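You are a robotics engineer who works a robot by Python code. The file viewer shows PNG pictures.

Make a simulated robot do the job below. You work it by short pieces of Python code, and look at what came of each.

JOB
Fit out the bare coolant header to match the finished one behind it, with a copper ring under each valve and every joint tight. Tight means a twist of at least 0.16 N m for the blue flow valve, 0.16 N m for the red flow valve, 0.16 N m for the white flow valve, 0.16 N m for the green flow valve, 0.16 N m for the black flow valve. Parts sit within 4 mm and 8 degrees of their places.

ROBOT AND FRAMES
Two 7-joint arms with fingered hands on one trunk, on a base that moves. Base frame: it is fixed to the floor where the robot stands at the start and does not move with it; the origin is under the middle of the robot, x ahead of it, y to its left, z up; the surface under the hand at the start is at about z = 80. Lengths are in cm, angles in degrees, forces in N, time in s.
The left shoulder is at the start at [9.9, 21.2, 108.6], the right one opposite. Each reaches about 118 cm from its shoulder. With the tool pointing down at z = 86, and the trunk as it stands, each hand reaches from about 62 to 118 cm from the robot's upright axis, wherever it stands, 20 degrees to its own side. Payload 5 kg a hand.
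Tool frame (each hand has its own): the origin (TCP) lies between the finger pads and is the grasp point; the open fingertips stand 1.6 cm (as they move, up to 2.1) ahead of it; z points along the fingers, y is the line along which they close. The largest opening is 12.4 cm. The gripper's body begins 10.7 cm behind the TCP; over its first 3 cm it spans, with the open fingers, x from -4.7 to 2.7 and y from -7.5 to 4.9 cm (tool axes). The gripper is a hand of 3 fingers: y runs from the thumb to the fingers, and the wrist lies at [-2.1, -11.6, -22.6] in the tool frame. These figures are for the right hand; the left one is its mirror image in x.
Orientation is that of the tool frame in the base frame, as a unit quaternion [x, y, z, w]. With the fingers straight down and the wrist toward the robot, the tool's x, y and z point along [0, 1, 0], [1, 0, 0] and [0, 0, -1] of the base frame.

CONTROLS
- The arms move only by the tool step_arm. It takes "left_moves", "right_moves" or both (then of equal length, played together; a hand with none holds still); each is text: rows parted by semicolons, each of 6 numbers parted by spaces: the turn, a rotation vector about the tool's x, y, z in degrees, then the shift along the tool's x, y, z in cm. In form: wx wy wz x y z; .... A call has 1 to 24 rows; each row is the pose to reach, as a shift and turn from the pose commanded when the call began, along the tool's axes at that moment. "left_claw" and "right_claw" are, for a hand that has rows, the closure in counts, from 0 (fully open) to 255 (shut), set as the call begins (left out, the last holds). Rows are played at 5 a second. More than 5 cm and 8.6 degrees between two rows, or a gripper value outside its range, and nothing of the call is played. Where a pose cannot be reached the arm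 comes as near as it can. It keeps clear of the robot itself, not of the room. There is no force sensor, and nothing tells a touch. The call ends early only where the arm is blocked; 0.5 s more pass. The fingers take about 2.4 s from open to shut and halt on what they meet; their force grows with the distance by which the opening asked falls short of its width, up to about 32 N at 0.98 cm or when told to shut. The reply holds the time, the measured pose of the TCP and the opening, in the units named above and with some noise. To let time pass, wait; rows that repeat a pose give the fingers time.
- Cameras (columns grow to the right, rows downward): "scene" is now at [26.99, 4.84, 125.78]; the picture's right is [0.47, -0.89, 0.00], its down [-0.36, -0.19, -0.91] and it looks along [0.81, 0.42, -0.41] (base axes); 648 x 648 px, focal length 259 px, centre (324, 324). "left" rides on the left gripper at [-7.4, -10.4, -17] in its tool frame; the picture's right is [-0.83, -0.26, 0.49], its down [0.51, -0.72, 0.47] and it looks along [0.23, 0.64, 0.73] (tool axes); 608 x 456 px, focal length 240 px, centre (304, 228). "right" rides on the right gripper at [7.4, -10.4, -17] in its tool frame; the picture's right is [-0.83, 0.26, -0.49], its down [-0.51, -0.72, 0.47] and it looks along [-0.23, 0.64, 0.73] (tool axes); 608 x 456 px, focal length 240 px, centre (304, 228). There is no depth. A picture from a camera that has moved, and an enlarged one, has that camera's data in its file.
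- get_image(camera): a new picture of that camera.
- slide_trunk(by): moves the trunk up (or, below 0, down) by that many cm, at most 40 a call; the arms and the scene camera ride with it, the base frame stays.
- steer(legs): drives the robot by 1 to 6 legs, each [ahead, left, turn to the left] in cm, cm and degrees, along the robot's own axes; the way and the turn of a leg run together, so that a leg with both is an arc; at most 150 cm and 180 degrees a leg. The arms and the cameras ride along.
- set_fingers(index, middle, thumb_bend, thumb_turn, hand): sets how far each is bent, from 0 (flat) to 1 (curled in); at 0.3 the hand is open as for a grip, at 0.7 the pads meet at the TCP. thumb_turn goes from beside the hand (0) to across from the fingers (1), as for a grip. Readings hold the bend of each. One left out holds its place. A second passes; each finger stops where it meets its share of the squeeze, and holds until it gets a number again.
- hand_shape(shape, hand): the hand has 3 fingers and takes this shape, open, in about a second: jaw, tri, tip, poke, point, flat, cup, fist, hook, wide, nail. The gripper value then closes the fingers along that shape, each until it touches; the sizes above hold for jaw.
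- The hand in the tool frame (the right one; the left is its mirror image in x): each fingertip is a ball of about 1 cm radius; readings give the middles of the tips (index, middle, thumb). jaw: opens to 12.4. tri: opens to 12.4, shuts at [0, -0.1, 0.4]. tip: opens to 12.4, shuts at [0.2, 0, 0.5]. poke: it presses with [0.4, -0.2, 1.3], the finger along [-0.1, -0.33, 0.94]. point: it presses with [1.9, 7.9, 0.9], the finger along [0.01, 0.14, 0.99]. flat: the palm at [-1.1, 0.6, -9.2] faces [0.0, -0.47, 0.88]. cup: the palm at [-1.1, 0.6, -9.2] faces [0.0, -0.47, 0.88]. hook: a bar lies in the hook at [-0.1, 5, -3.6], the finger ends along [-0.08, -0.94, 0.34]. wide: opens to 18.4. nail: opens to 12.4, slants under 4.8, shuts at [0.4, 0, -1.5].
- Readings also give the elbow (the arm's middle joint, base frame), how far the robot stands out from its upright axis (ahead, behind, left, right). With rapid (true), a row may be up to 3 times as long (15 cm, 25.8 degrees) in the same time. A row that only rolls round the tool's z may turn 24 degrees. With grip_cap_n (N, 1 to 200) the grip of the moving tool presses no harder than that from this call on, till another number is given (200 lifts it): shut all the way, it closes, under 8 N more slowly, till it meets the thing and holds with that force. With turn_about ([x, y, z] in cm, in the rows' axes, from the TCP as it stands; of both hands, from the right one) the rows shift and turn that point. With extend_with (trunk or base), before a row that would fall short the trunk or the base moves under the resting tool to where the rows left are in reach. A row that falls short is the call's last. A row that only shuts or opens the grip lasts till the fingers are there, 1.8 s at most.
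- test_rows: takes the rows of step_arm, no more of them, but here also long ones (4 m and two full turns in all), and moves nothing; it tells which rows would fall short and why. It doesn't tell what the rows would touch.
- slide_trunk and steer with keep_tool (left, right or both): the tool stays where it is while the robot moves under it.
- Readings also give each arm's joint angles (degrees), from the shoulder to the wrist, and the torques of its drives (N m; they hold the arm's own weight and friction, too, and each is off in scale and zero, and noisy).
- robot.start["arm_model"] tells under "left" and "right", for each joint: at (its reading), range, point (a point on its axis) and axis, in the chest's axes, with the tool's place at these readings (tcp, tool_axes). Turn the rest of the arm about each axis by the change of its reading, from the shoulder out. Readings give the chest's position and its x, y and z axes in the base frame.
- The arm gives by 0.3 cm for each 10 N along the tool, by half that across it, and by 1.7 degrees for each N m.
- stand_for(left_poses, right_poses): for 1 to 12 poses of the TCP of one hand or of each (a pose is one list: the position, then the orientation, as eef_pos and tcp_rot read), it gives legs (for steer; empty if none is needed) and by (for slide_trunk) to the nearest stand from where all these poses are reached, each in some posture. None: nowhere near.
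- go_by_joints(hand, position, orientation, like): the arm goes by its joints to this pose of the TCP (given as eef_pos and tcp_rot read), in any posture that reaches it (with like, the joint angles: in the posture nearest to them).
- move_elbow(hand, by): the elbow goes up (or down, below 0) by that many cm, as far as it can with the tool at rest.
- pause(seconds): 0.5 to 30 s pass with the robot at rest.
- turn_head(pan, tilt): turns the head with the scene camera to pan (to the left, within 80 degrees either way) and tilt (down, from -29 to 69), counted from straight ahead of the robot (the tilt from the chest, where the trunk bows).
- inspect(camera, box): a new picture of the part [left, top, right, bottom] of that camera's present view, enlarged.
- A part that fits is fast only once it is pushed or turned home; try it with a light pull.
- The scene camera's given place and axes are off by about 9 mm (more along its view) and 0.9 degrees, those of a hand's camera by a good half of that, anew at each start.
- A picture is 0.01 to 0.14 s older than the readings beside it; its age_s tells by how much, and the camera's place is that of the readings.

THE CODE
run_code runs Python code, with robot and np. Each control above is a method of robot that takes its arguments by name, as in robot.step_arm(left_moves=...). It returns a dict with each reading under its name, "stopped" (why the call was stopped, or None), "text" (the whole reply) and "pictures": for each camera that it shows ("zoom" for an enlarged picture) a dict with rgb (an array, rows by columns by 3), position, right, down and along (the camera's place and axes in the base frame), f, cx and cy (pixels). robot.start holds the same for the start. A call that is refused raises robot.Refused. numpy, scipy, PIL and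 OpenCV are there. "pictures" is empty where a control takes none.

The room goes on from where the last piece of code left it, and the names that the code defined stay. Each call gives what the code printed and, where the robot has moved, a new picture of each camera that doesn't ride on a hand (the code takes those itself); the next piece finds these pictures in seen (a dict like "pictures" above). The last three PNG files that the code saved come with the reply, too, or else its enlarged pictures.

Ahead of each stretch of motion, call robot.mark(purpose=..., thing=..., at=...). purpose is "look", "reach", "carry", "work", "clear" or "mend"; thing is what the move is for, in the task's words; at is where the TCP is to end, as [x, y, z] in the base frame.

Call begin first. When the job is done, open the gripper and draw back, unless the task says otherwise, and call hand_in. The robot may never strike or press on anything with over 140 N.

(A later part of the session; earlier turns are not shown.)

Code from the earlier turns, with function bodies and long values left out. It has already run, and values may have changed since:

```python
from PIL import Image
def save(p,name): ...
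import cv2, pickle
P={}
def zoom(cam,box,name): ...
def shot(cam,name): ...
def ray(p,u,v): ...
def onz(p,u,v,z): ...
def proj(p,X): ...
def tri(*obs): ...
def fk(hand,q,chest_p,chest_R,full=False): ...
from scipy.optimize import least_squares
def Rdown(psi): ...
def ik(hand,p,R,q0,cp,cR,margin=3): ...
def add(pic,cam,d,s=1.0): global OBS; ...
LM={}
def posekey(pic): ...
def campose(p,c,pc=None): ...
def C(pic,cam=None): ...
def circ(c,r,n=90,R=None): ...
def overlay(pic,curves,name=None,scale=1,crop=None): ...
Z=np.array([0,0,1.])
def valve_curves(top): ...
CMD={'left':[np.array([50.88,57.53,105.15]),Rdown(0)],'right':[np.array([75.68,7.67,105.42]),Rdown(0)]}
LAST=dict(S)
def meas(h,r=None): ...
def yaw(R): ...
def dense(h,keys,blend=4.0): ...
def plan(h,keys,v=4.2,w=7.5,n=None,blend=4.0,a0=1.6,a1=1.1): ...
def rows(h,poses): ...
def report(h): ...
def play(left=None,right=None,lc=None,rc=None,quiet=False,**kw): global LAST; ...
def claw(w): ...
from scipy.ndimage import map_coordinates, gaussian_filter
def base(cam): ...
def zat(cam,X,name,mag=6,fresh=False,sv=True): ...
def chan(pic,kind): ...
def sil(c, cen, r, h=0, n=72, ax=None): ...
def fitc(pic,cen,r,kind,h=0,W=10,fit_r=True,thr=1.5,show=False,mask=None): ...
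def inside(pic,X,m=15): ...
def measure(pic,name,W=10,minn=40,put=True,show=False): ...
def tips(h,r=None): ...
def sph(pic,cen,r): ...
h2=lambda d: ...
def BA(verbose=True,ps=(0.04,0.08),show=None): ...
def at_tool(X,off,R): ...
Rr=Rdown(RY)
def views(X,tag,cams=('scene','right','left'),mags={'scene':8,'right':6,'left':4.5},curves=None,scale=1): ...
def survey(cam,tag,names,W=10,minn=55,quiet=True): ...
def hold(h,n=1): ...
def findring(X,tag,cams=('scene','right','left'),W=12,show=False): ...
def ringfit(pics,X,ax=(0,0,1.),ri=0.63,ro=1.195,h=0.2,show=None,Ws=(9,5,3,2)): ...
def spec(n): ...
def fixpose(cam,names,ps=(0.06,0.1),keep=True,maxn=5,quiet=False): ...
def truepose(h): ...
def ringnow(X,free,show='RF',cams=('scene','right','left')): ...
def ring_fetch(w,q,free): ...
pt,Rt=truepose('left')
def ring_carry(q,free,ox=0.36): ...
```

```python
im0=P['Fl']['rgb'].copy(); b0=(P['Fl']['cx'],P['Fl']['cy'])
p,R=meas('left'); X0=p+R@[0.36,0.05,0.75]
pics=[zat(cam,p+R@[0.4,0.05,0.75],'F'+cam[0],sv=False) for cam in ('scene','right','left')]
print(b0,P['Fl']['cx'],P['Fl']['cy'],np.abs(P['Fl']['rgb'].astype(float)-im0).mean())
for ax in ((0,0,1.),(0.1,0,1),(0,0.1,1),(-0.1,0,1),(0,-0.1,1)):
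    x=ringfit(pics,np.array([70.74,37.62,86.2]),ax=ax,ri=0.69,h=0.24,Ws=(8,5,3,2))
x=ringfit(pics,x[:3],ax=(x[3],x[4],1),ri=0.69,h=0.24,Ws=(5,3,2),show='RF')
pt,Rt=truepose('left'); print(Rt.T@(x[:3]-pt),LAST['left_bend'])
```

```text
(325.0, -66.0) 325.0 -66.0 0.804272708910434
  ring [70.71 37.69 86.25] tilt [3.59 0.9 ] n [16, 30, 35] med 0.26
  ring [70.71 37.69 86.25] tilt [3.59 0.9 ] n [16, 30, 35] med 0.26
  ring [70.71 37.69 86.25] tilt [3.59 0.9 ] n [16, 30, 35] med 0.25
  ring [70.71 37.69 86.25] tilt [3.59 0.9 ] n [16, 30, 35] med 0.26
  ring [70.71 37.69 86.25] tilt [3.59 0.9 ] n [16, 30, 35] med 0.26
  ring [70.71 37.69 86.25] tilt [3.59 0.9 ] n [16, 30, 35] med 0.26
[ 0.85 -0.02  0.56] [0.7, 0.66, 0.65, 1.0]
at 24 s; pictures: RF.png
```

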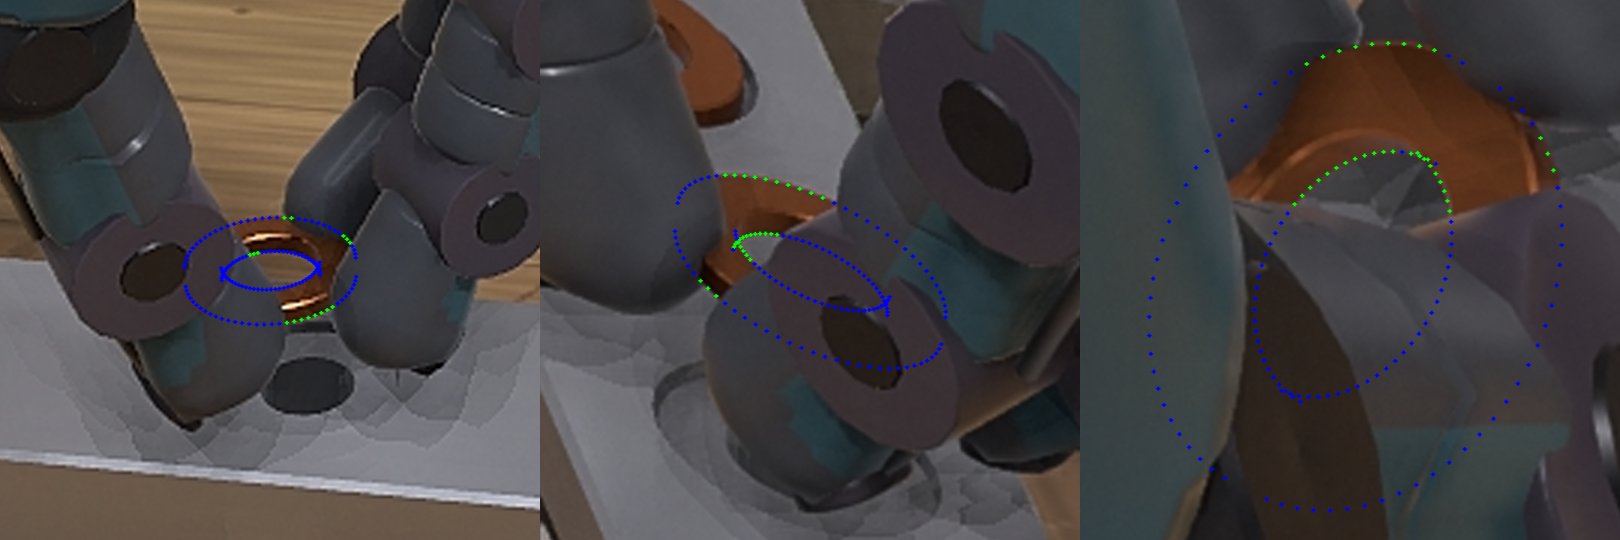

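```python
def ringfit(pics,X,ax=(0,0,1.),ri=0.69,ro=1.195,h=0.24,show=None,Ws=(9,5,3,2),quiet=False):
    x=np.r_[X,ax[0],ax[1]]; fs={p:chan(p,'copper') for p in pics}; cs={p:C(p) for p in pics}
    for p in pics:
        im=P[p]['rgb'].astype(float); fs[p]=gaussian_filter(np.clip((im[...,0]-im[...,1])/(im.sum(2)+10)*300,10,70),1.0)
    a=np.linspace(0,2*np.pi,90,endpoint=False); d0=np.c_[np.cos(a),np.sin(a),0*a]
    def model(x,c,fac=None):
        n=np.array([x[3],x[4],1.]); n/=np.linalg.norm(n); e1=np.cross([0,1,0],n); e1/=np.linalg.norm(e1); e2=np.cross(n,e1)
        d=d0[:,:1]*e1+d0[:,1:2]*e2
        if fac is None: fac=np.einsum('ij,ij->i',c['position']-x[:3]-d,d)>0
        sg=np.where(fac,-1,1)[:,None]
        return np.r_[x[:3]+ro*d+sg*h/2*n, x[:3]+ri*d-sg*h/2*n],np.r_[d,-d],np.cross(n,np.r_[d,d]),fac
    for w in Ws:
        data=[]
        for p in pics:
            c=cs[p]; Xs,out,tg,fac=model(x,c); uv=proj(c,Xs); t=proj(c,Xs+0.01*tg)-uv; nn=np.c_[t[:,1],-t[:,0]]; nn/=np.linalg.norm(nn,axis=1)[:,None]
            nn*=np.sign(np.einsum('ij,ij->i',nn,proj(c,Xs+0.01*out)-uv))[:,None]
            val=lambda pt: map_coordinates(fs[p],(pt-0.5).T[::-1],order=1,mode='nearest')
            ts=np.arange(-w,w+.01,.25); G=np.array([(val(uv+nn*(t-1))-val(uv+nn*(t+1)))/2 for t in ts]); k=G.argmax(0); g=G.max(0)
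            Gw=np.clip(G-0.6*g,0,None); tt=(Gw*ts[:,None]).sum(0)/(Gw.sum(0)+1e-9); e=uv+nn*tt[:,None]
            tn=np.c_[-nn[:,1],nn[:,0]]; gt=abs(val(e+tn)-val(e-tn))/2
            ok=(g>4.5)&(k>0)&(k<len(ts)-1)&(val(e-nn*3.5)>45)&(gt<0.3*g)
            data.append((c,fac,ok,nn,e,p))
        def f(y): return np.concatenate([np.einsum('ij,ij->i',proj(c,model(y,c,fac)[0])-e,nn)[ok] for c,fac,ok,nn,e,p in data]+[y[3:]/0.3])
        s=least_squares(f,x,loss='cauchy',f_scale=max(0.6,w/3)); x=s.x
    score=float(np.exp(-s.fun**2/2).sum())
    if not quiet: print('  ring',x[:3],'tilt',np.degrees(x[3:]),'n',[int(d[2].sum()) for d in data],'med',round(float(np.median(abs(s.fun))),2),'score %.0f'%score)
    if show:
        ims=[]
        for c,fac,ok,nn,e,p in data:
            im=P[p]['rgb'].copy(); u,v=proj(c,x[:3]).astype(int)
            im=cv2.resize(im,None,fx=3,fy=3,interpolation=cv2.INTER_CUBIC)
            for q,o in zip(proj(c,model(x,c)[0])*3,ok): cv2.circle(im,(int(q[0]*16-8),int(q[1]*16-8)),20,(0,255,0) if o else (0,0,255),-1,cv2.LINE_AA,4)
            im=np.pad(im,((270,270),(270,270),(0,0))); ims.append(im[v*3:v*3+540,u*3:u*3+540])
        Image.fromarray(np.hstack(ims)).save(show+'.png')
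    ringfit.score=score
    return x
def ringbest(pics,X,show='RF',spread=((0,0,0),)):
    best=None
    for d in spread:
        for ax in ((0,0,1.),(0.12,0,1),(0,0.12,1),(-0.12,0,1),(0,-0.12,1)):
            x=ringfit(pics,X+np.array(d),ax=ax,Ws=(12,8,5,3,2),quiet=True)
            if best is None or ringfit.score>best[0]: best=(ringfit.score,x)
    x=best[1]; return ringfit(pics,x[:3],ax=(x[3],x[4],1),Ws=(3,2),show=show)
x=ringbest(pics,np.array([70.71,37.69,86.25]),spread=[(0,0,0),(0.1,0,0),(0,-0.1,0),(0,0,-0.1),(0.1,-0.1,-0.1)])
print(Rt.T@(x[:3]-pt),LM['q2']-x[:3])
```

```text
ring [70.71 37.68 86.25] tilt [3.62 0.87] n [57, 32, 39] med 0.19 score 125
[ 0.84 -0.02  0.56] [-0.04 -0.54 -1.78]
at 24 s; pictures: RF.png
```

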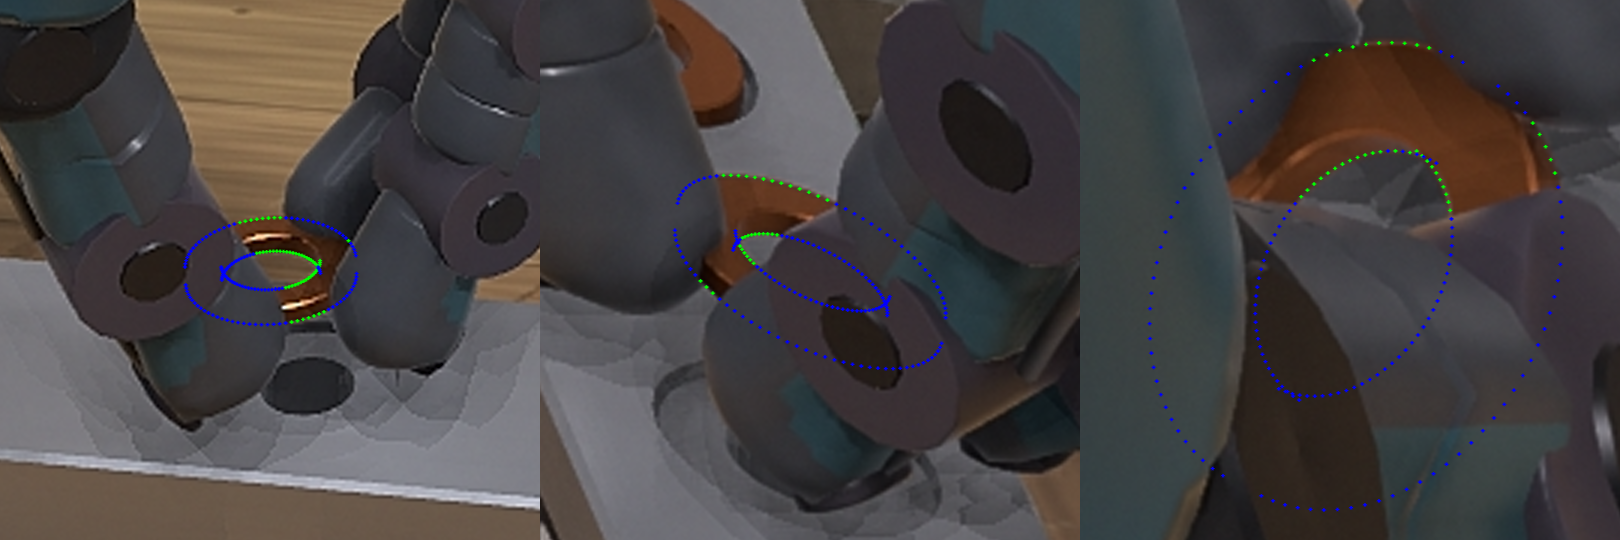

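```python
def ringnow(X,free,show='RF',cams=('scene','right','left'),spread=((0,0,0),)):
    for cam in cams: fixpose(cam,free,maxn=3 if cam!='left' else 4,quiet=cam!='left')
    pics=[zat(cam,X,'F'+cam[0],sv=False) for cam in cams]
    return ringbest(pics,X,show=show,spread=spread)
def ring_lower(x,q,free):
    pt,Rt=truepose('left'); d=LM[q]-x[:3]; d[2]=86.36-pt[2]
    c=CMD['left'][0].copy()
    play([(c+d*f,Rr) for f in (0.6,1.0)])
    x=ringnow(x[:3]+d,free); print('to port',LM[q]-x[:3]); return x
x=ring_lower(x,'q2',['q3','q4','q5','h3'])
```

```text
t 25.1 chest [8.29, -0.01, 109.95]
left pos [70.33 36.2  86.55] err [-0.09 -0.06  0.1 ] rot err [ 0.1   0.06 -0.16] yaw -25.2 w 1.22 tips [[-0.8, 0.9, 0.42], [1.64, 1.57, 0.44], [0.0, -1.67, 0.3]]
   q [4.1, 118.9, 17.1, 115.2, 95.0, -28.0, 16.7] tq [30.33, 22.89, 15.77, -2.61, -0.61, 0.83, -0.35]
  fix left [ 0.08 -0.01 -0.08  0.07  0.04  0.09] ['q3', 'q4', 'q5', 'h3'] max res 0.3
  ring [70.69 37.11 85.83] tilt [3.14 0.94] n [54, 33, 39] med 0.19 score 124
to port [-0.01  0.04 -1.37]
at 25 s; pictures: scene, RF.png
```

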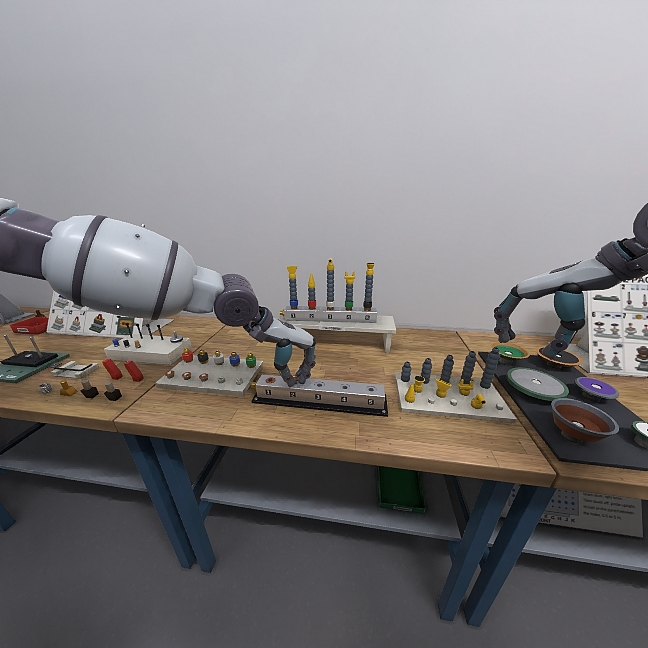

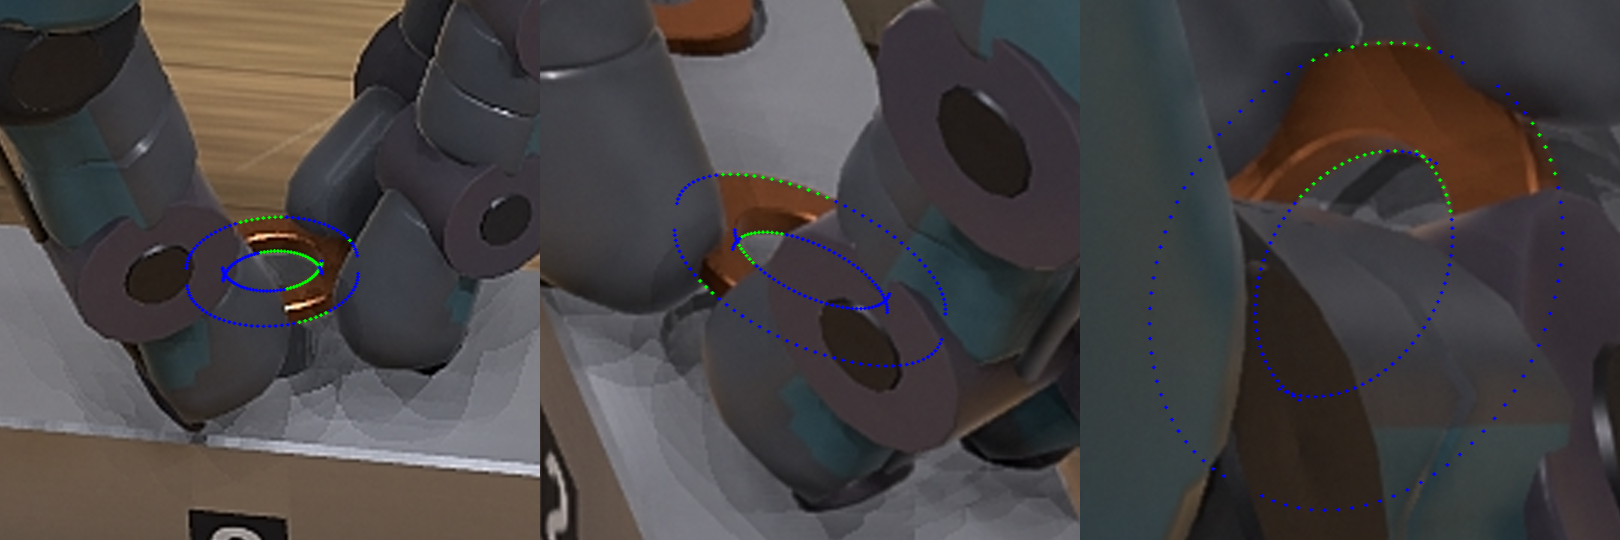

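```python
def ring_drop(q,free):
    robot.mark(purpose='clear',thing='copper ring',at=[float(x) for x in CMD['left'][0]])
    play(hold('left'),lc=claw(3.2))
    x=ringnow(LM[q]+Z*0.14,free); print('to port',LM[q]-x[:3]); return x
x=ring_drop('q2',['q3','q4','q5','h3'])
```

```text
t 26.6 chest [8.29, -0.0, 109.95]
left pos [70.32 36.22 86.55] err [-0.1  -0.04  0.1 ] rot err [ 0.1   0.06 -0.16] yaw -25.2 w 2.97 tips [[-0.92, 2.49, 0.5], [1.4, 2.61, 0.48], [0.02, -2.74, 0.39]]
   q [4.1, 118.9, 17.1, 115.2, 95.0, -28.0, 16.6] tq [29.27, 24.09, 16.42, -2.3, -0.54, 0.72, -0.34]
  fix left [ 0.09 -0.01 -0.09  0.07  0.04  0.09] ['q3', 'q4', 'q5', 'h3'] max res 0.3
  ring [70.72 36.99 84.68] tilt [-0.79  4.04] n [139, 127, 106] med 0.24 score 352
to port [-0.04  0.15 -0.22]
at 27 s; pictures: scene, RF.png
```

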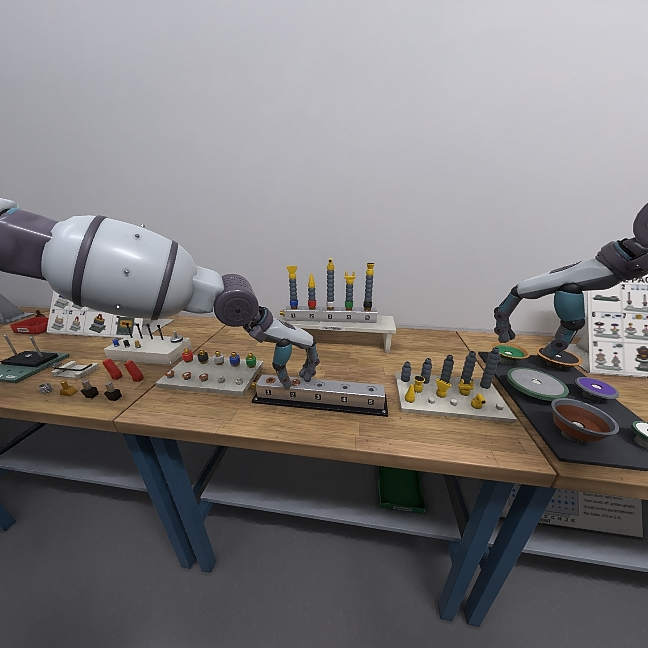

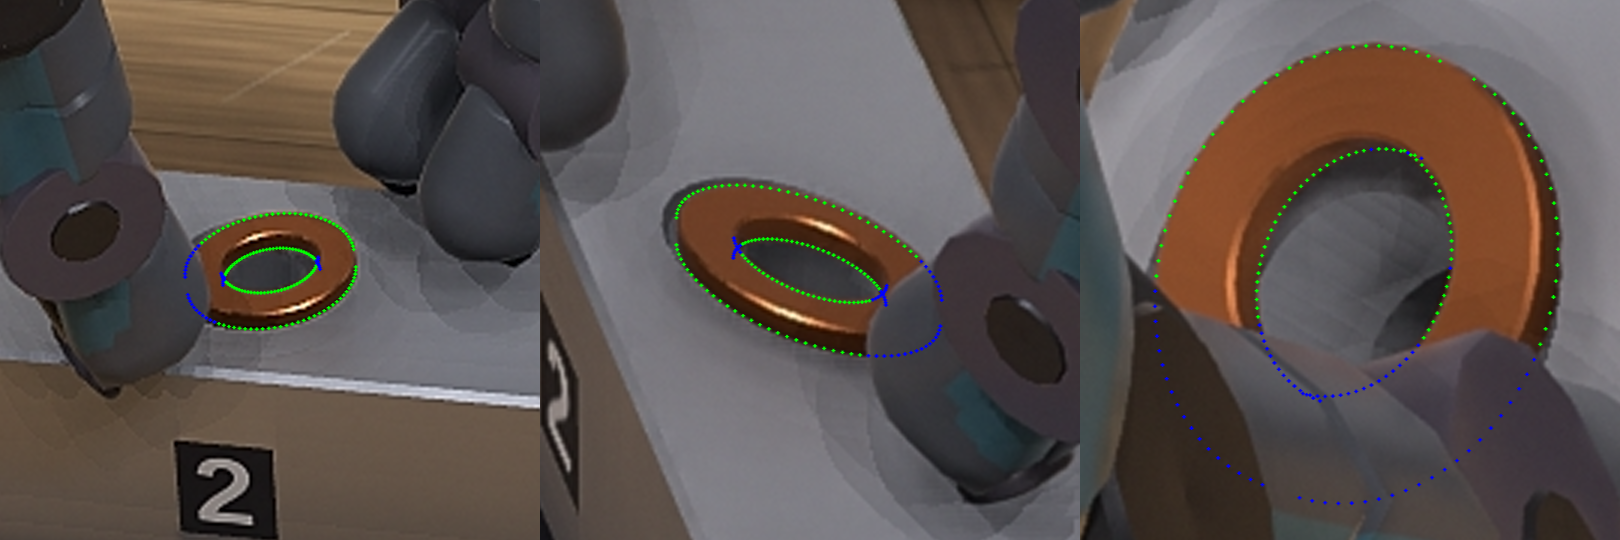

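```python
pt,Rt=truepose('left'); Xn=pt+Rt@[-0.92,3.0,1.6]
for cam,nm,mag in (('scene','N2s',20),('right','N2r',16)):
    zat(cam,Xn,nm,mag=mag,sv=False); overlay(nm,[Xn+Rt@[d,0,0] for d in (-0.45,0.45)])
print(pt)
```

```text
[70.39 36.26 86.46]
at 27 s; pictures: N2s_o.png, N2r_o.png
```

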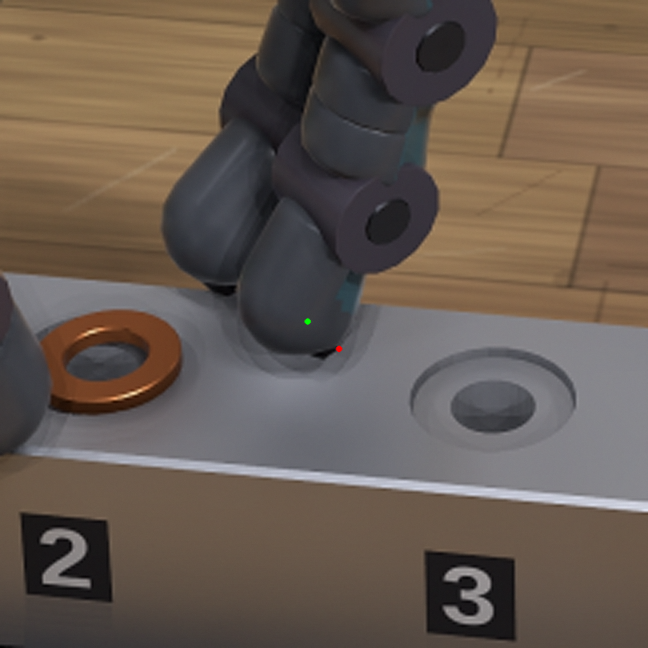

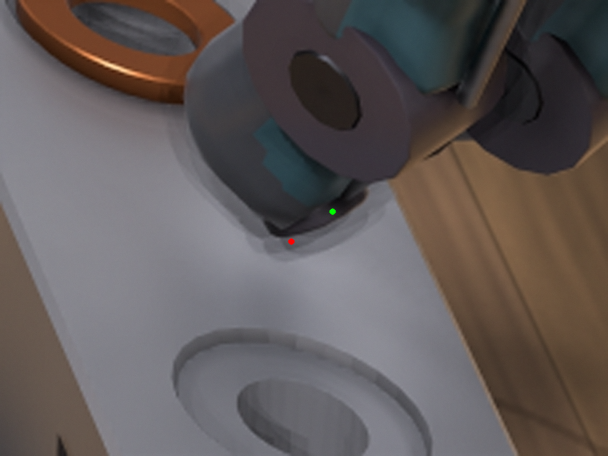

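```python
for a,b in (((313,355),(264,224)),((325,356),(275,236)),((336,351),(284,232))):
    X,e=tri((C('N2s'),)+a,(C('N2r'),)+b); print(X,Rt.T@(X-pt),e)
X=onz(C('N2r'),366,197,84.95); print(Rt.T@(X-pt))
print(x[:3],LM['q2'])
# rim height of the recess
for z in (0.15,0.18,0.2,0.22):
    o=fitc('N2s',LM['q3']+Z*z,1.29,'dark',0,W=3,mask=lambda d:(d@np.array([0.94,0.33,0]))>0.3); print(z,o and (o['shift'],o['r'],o['n']))
overlay('N2s',[circ(LM['q3']+Z*0.18,1.28),circ(LM['q3'],0.655),circ(LM['q3'],1.28)])
```

```text
[72.24 34.06 84.78] [-1.21  2.62  1.67] [0.03, 0.03]
[72.36 33.91 84.75] [-1.3   2.78  1.7 ] [0.01, 0.01]
[72.43 33.76 84.9 ] [-1.4   2.91  1.55] [0.03, 0.03]
[-0.02  3.15  1.5 ]
[70.72 36.99 84.68] [70.67 37.14 84.46]
0.15 (array([-0.43, -0.27]), np.float64(1.3002840694620847), 29)
0.18 (array([-0.4 ,  1.25]), np.float64(1.2997281404012437), 29)
0.2 (array([-0.38,  2.26]), np.float64(1.2993636099218069), 29)
0.22 (array([-0.37,  3.27]), np.float64(1.298942669266567), 29)
at 27 s; pictures: N2s_o.png
```

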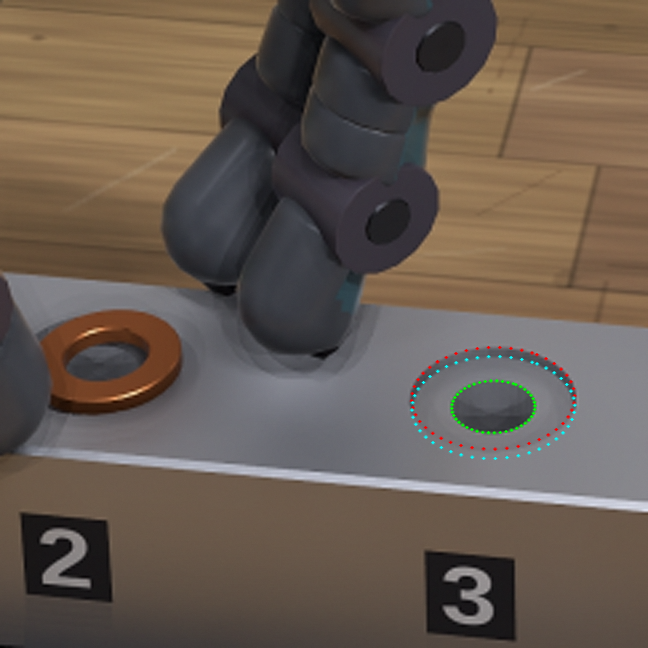

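```python
o=Rt.T@(LM['q2']-pt); c=CMD['left'][0].copy()
def sh(y,dz): return c+Rr@np.array([o[0]-0.33,o[1]-y,0])-Z*dz
robot.mark(purpose='mend',thing='copper ring',at=[float(v) for v in sh(1.85,0.1)])
play([(c+(sh(1.1,0.1)-c)*0.5,Rr),(sh(1.1,0.1),Rr),(sh(1.55,0.1),Rr),(sh(1.85,0.1),Rr)])
x=ringnow(LM['q2']+Z*0.14,['q3','q4','q5','h3']); print('to port',LM['q2']-x[:3])
pt,Rt=truepose('left'); print(pt,Rt.T@(LM['q2']-pt))
```

```text
t 27.9 chest [8.32, -0.0, 109.95]
left pos [68.99 37.65 86.4 ] err [0.1  0.03 0.05] rot err [ 0.12 -0.19 -0.32] yaw -25.3 w 3.11 tips [[-0.82, 2.73, 0.43], [1.63, 2.77, 0.49], [0.02, -2.74, 0.39]]
   q [7.2, 115.8, 15.0, 116.3, 94.3, -29.6, 14.9] tq [25.26, 24.5, 14.84, -2.19, -0.21, 0.01, -0.32]
  fix left [ 0.03 -0.12  0.05 -0.05 -0.01 -0.09] ['q3', 'q4', 'q5', 'h3'] max res 0.1
  ring [70.62 37.11 84.7 ] tilt [ 0.   -1.42] n [122, 51, 153] med 0.3 score 293
to port [ 0.05  0.04 -0.24]
[69.02 37.5  86.45] [0.38 1.64 1.99]
at 29 s; pictures: scene, RF.png
```

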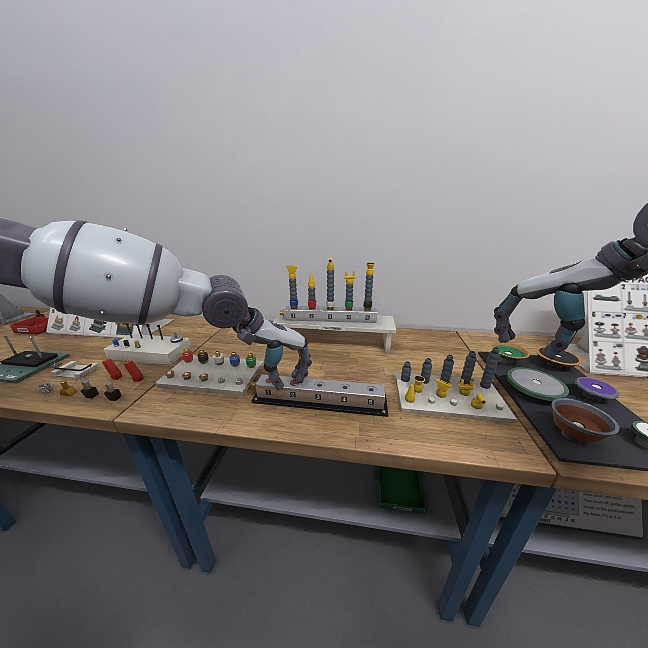

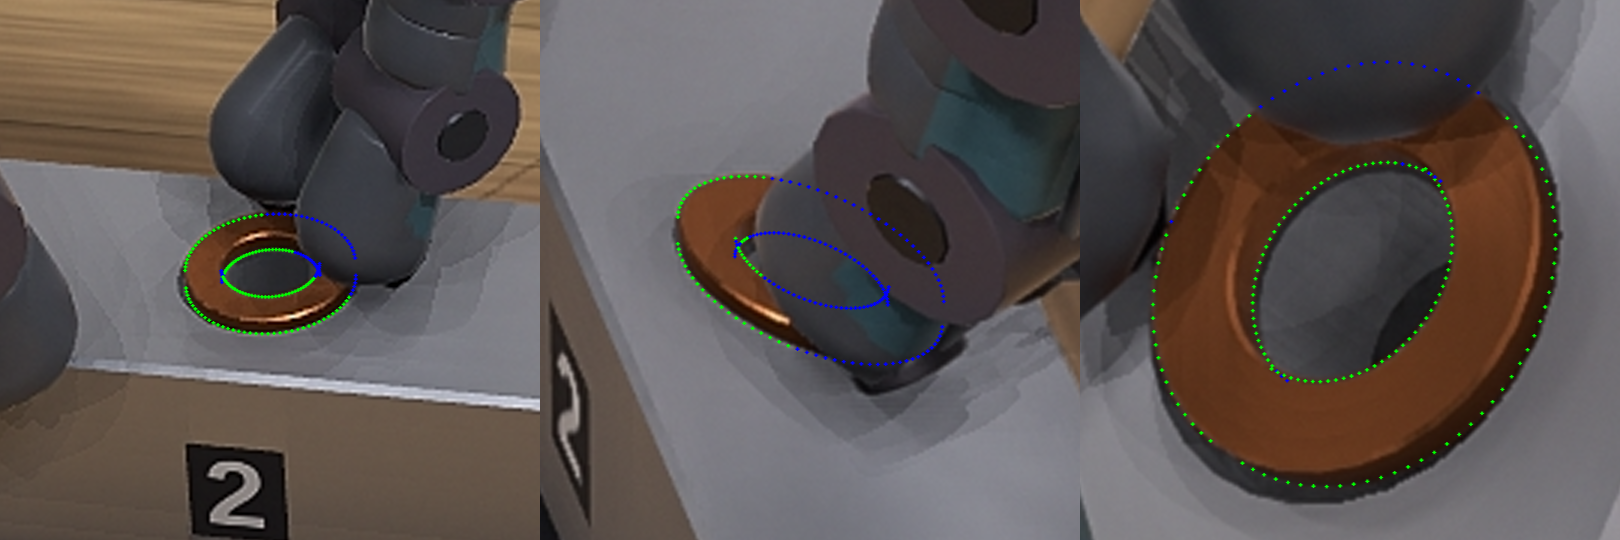

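```python
def ring_reach(w,pre=None):
    g=at_tool(LM[w],[0.22,0.03,0.64],Rr)
    robot.mark(purpose='reach',thing='copper ring',at=[float(x) for x in g])
    c=CMD['left'][0].copy()
    keys=([pre] if pre else [])+[(np.r_[(pre[0] if pre else c)[:2],89.3],Rr,2.0),(np.r_[g[:2],89.3],Rr,4.0),(g,Rr)]
    play(plan('left',keys,v=4.0,a0=0.9 if pre else 1.3,a1=0.7),lc=claw(3.2))
    fixpose('left',['q5','q4','q3',w,'w1','w2','h3','red','black'],maxn=5); pt,Rt=truepose('left'); o=Rt.T@(LM[w]-pt); print('ring in tool',o); return o
c=CMD['left'][0].copy()
o=ring_reach('w3',pre=(c+Rr@[0,0.55,-0.35],Rr,0.3))
x=ringnow(LM['q2']+Z*0.14,['q3','q4','q5','h3'],cams=('scene','right')); print('ring 2 to port',LM['q2']-x[:3])
```

```text
t 32.7 chest [8.21, -0.13, 110.15]
left pos [63.41 62.72 83.39] err [0.07 0.06 0.18] rot err [ 0.    0.   -0.16] yaw -25.2 w 2.95 tips [[-0.82, 2.41, 0.53], [1.61, 2.61, 0.51], [0.06, -2.59, 0.42]]
   q [26.8, 71.9, 23.1, 98.6, 88.6, -71.4, -24.3] tq [18.91, 39.85, 17.84, 6.3, 0.08, 0.53, -0.48]
  fix left [ 0.04 -0.06 -0.09  0.    0.01 -0.  ] ['q3', 'w3', 'w1', 'red', 'black'] max res 0.7
ring in tool [ 0.17 -0.07  0.73]
  ring [70.71 37.17 84.61] tilt [0.22 1.42] n [162, 156] med 0.24 score 293
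ring 2 to port [-0.03 -0.02 -0.15]
at 33 s; pictures: scene, RF.png
```

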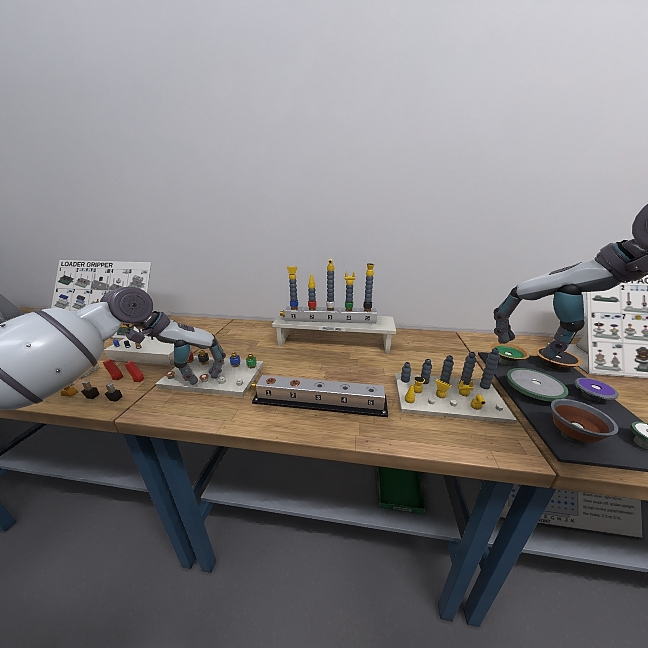

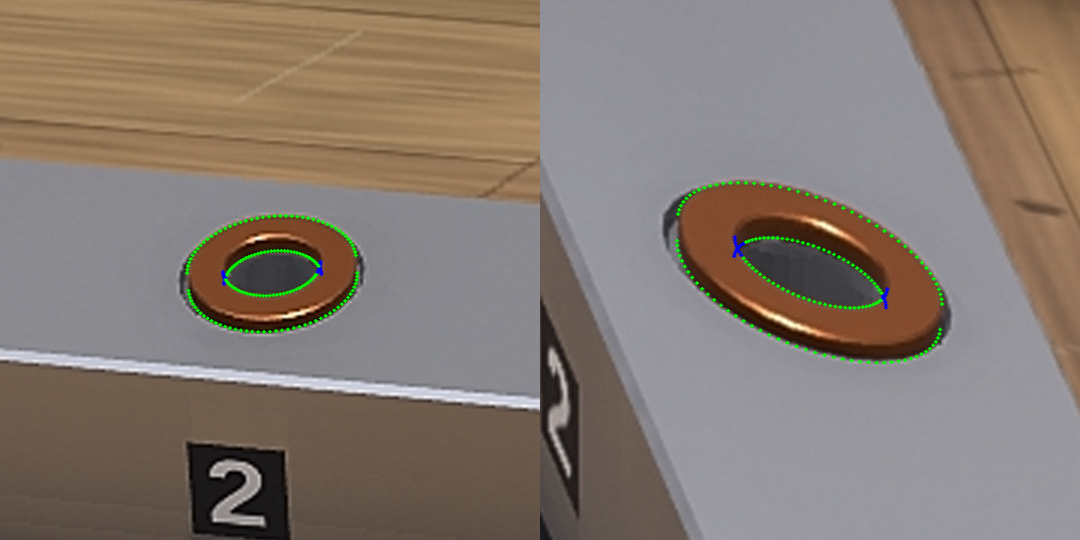

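```python
def ring_grip(o):
    d=Rr@np.array([np.clip(o[0]-0.23,-0.2,0.2),0,o[2]-0.62]); c=CMD['left'][0].copy()
    play([(c+d,Rr)]*5 if np.linalg.norm(d)>0.06 else hold('left'),lc=255,grip_cap_n=5)
    return LAST['left_grip_width']
w=ring_grip(o); views(LM['w3'],'G9',cams=('scene','left'),mags={'scene':14,'left':6})
```

```text
t 34.2 chest [8.2, -0.14, 110.15]
left pos [63.33 62.54 83.23] err [ 0.02 -0.06  0.14] rot err [ 0.    0.   -0.16] yaw -25.2 w 1.21 tips [[-0.93, 1.6, 0.49], [1.59, 1.45, 0.42], [-0.09, -1.99, 0.41]]
   q [26.6, 71.8, 23.3, 98.8, 88.5, -71.4, -24.3] tq [15.9, 37.48, 16.44, 6.54, -0.05, 0.35, -0.44]
at 34 s; pictures: scene, G9.png
```

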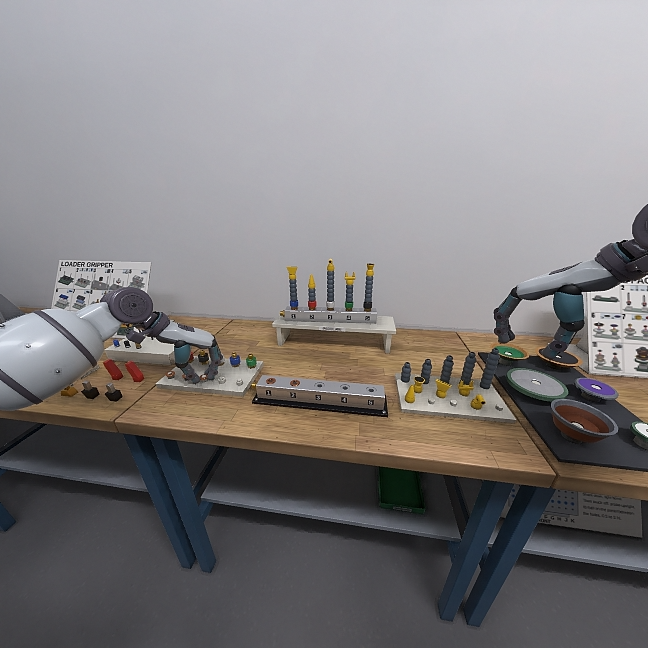

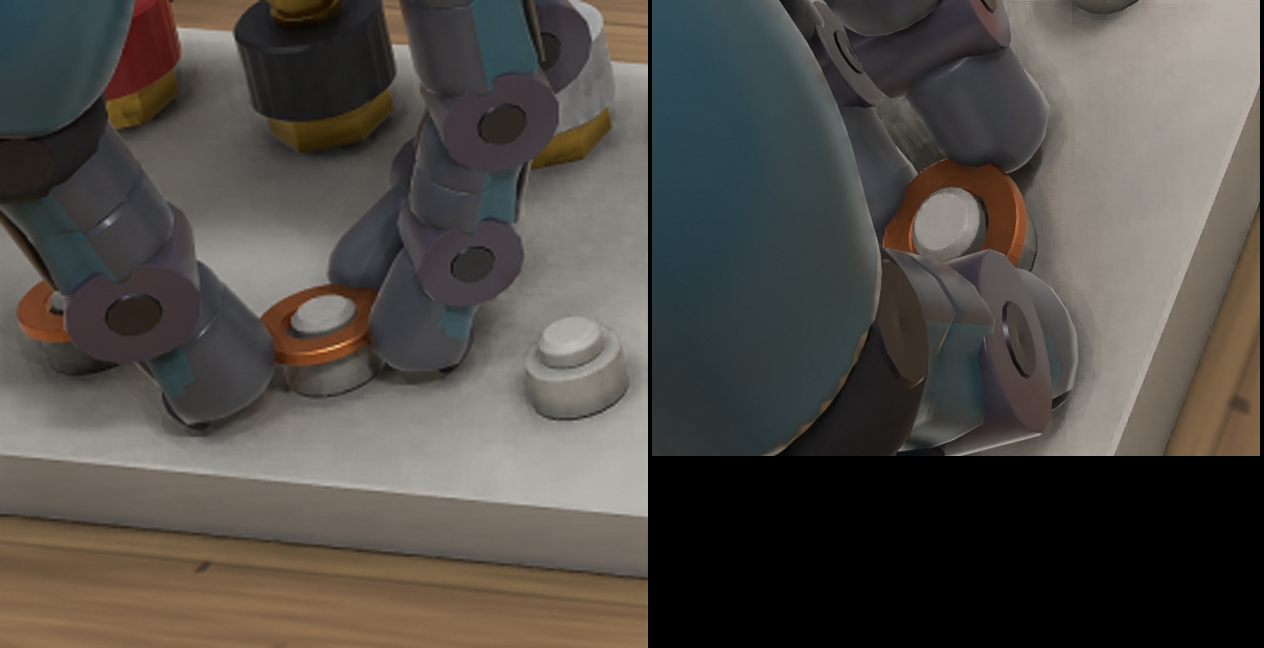

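```python
def ring_carry(q,free,ox=0.25):
    g=at_tool(LM[q],[ox,0.03,0],Rr); g[2]=86.9
    robot.mark(purpose='carry',thing='copper ring',at=[float(x) for x in g-Z*0.55])
    c=CMD['left'][0]
    play(plan('left',[(np.r_[c[:2],89.0],Rr,3.5),(np.r_[g[:2],89.0],Rr,2.0),(g,Rr)],v=4.0,a0=0.7,a1=0.7))
    p,R=meas('left'); x=ringnow(p+R@[ox,0.03,0.68],free,spread=[R@[d,0,0] for d in (0,0.3,-0.3,0.6)]); print('to port',LM[q]-x[:3]); return x
x=ring_carry('q3',['q4','q5','h3','h4','h5'],0.2)
```

```text
t 38.2 chest [8.15, -0.0, 110.32]
left pos [72.72 30.89 86.88] err [ 0.02 -0.05 -0.02] rot err [ 0.    0.   -0.16] yaw -25.2 w 1.19 tips [[-0.9, 1.57, 0.6], [1.59, 1.45, 0.42], [-0.09, -1.99, 0.41]]
   q [-0.2, 128.3, 18.7, 114.7, 92.8, -22.6, 26.4] tq [32.57, 18.96, 14.45, -3.24, -0.48, 0.65, -0.31]
  fix left [ 0.12 -0.03 -0.04  0.05  0.06  0.07] ['q4', 'q5', 'h3', 'h4'] max res 0.3
  ring [72.69 31.21 86.19] tilt [ 1.57 -0.86] n [101, 99, 84] med 0.16 score 271
to port [ 0.12 -0.1  -1.73]
at 38 s; pictures: scene, RF.png
```

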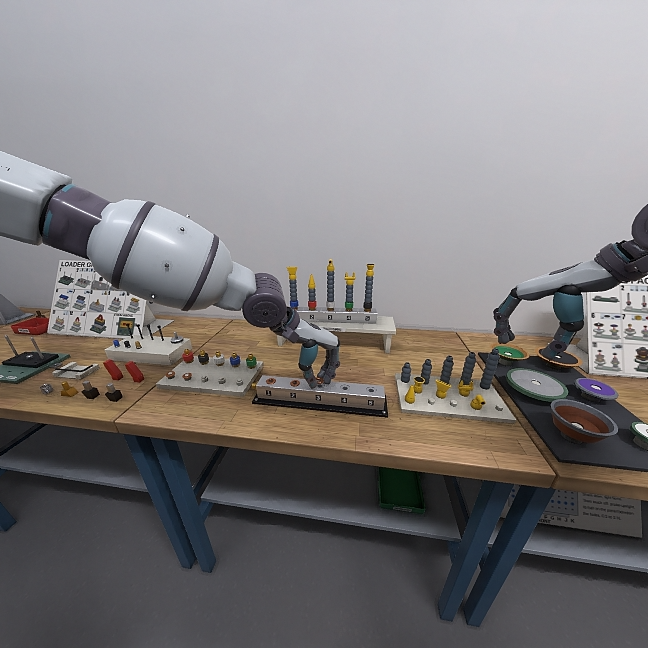

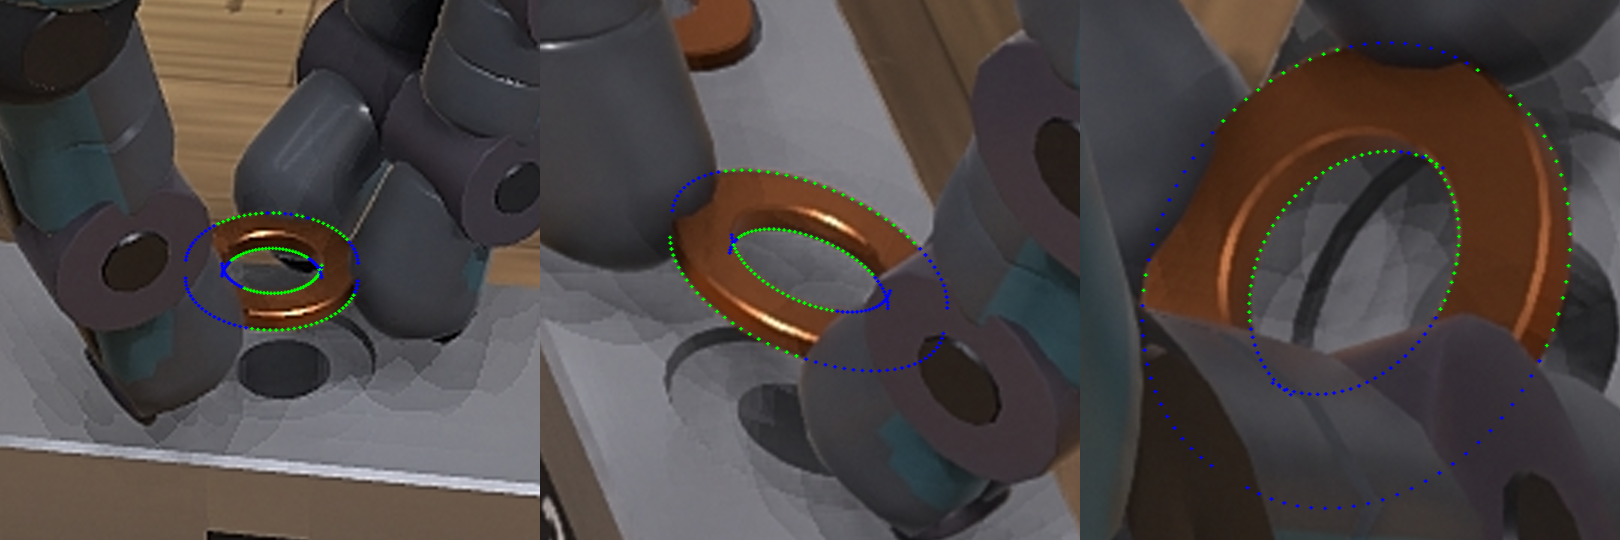

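```python
fr=['q4','q5','h3','h4','h5']
x=ring_lower(x,'q3',fr)
if np.linalg.norm((LM['q3']-x[:3])[:2])<0.065: x=ring_drop('q3',fr)
```

```text
t 38.9 chest [8.16, 0.01, 110.31]
left pos [72.91 30.87 86.48] err [0.09 0.03 0.04] rot err [ 0.    0.   -0.16] yaw -25.2 w 1.19 tips [[-0.9, 1.57, 0.6], [1.59, 1.45, 0.42], [-0.09, -1.99, 0.41]]
   q [-0.8, 128.6, 18.8, 114.4, 92.3, -22.2, 26.9] tq [31.53, 19.34, 14.57, -2.96, -0.62, 0.8, -0.3]
  fix left [ 0.05 -0.03 -0.02  0.    0.    0.04] ['q4', 'q5', 'h3', 'h4'] max res 0.3
  ring [72.91 31.18 85.8 ] tilt [ 1.62 -0.79] n [103, 102, 87] med 0.19 score 278
to port [-0.09 -0.07 -1.33]
at 39 s; pictures: scene, RF.png
```

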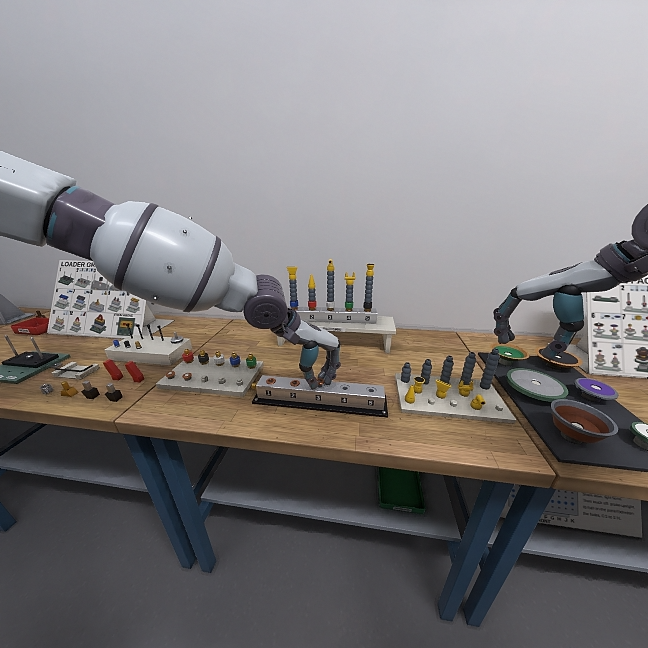

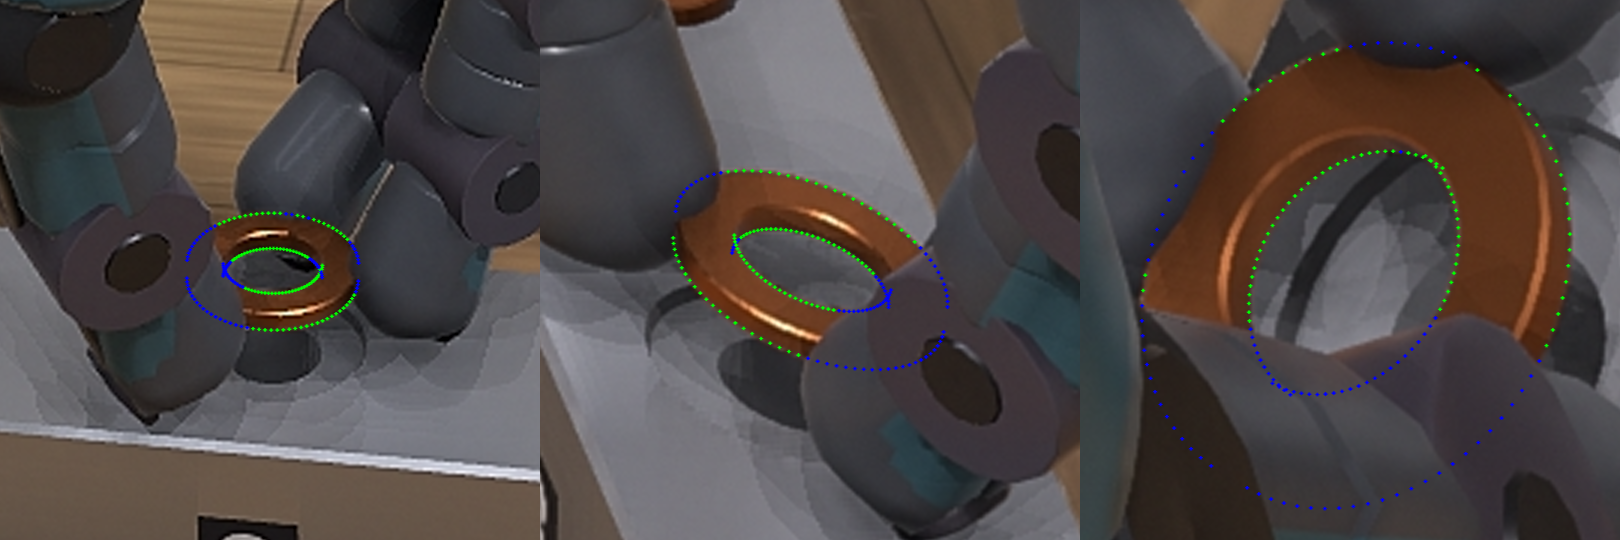

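```python
def ring_trim(x,q,free):
    d=LM[q]-x[:3]; pt,Rt=truepose('left'); d[2]=min(0,86.38-pt[2])
    play([(CMD['left'][0]+d,Rr)])
    x=ringnow(x[:3]+d,free); print('to port',LM[q]-x[:3]); return x
x=ring_trim(x,'q3',fr)
if np.linalg.norm((LM['q3']-x[:3])[:2])<0.065: x=ring_drop('q3',fr)
```

```text
t 39.4 chest [8.14, 0.01, 110.32]
left pos [72.63 30.77 86.54] err [-0.1  -0.    0.19] rot err [ 0.    0.   -0.16] yaw -25.2 w 1.19 tips [[-0.87, 1.52, 0.5], [1.59, 1.45, 0.42], [-0.09, -1.99, 0.41]]
   q [-0.8, 128.7, 18.8, 114.6, 91.9, -22.0, 27.5] tq [32.02, 18.44, 14.03, -2.28, -0.59, 0.43, -0.38]
  fix left [ 0.06 -0.12 -0.02 -0.01  0.05 -0.02] ['q4', 'q5', 'h3', 'h4'] max res 0.3
  ring [72.82 31.04 85.78] tilt [ 1.58 -0.52] n [102, 99, 83] med 0.22 score 267
to port [-0.01  0.07 -1.31]
at 39 s; pictures: scene, RF.png
```

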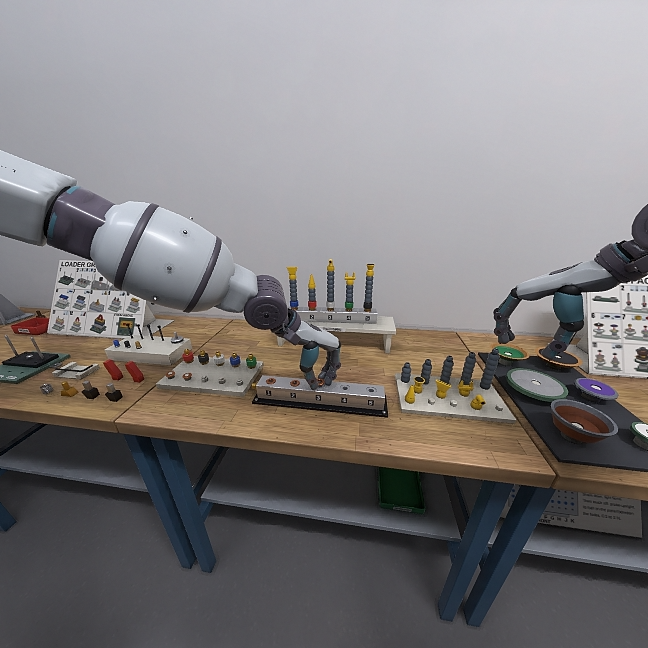

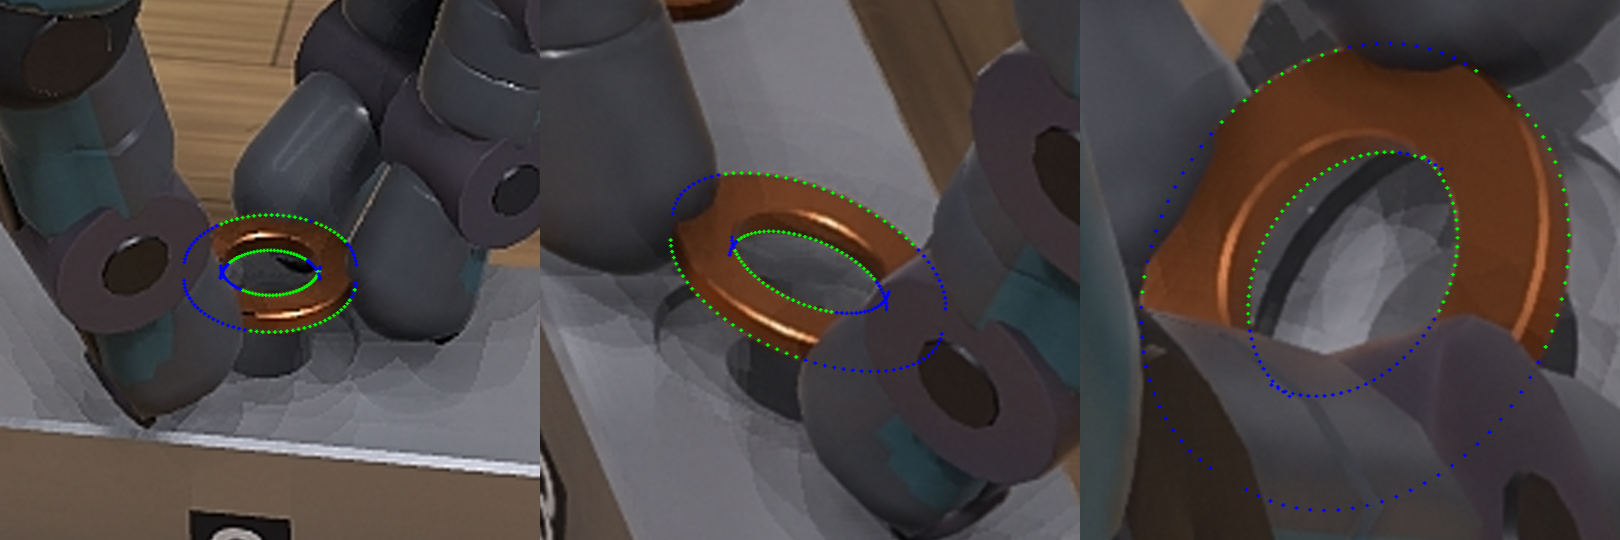

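```python
DRIFT=np.array([0.02,-0.05,0])
x=ring_trim(x+np.r_[DRIFT*0.7,0,0],'q3',fr)
if np.linalg.norm((LM['q3']-x[:3]-DRIFT)[:2])<0.08: x=ring_drop('q3',fr)
```

```text
t 39.8 chest [8.13, -0.01, 110.32]
left pos [72.6  30.8  86.53] err [-0.11 -0.07  0.31] rot err [ 0.06 -0.1  -0.16] yaw -25.2 w 1.19 tips [[-0.87, 1.52, 0.5], [1.59, 1.45, 0.42], [-0.09, -1.99, 0.41]]
   q [-0.7, 128.6, 18.7, 114.6, 91.8, -21.9, 27.5] tq [29.02, 16.66, 12.09, -2.77, -0.34, 0.14, -0.44]
  fix left [ 0.04 -0.04 -0.05  0.02  0.08  0.06] ['q4', 'q5', 'h3', 'h4'] max res 0.3
  ring [72.8  31.07 85.76] tilt [ 1.44 -0.55] n [105, 99, 84] med 0.21 score 273
to port [ 0.02  0.04 -1.3 ]
at 40 s; pictures: scene, RF.png
```

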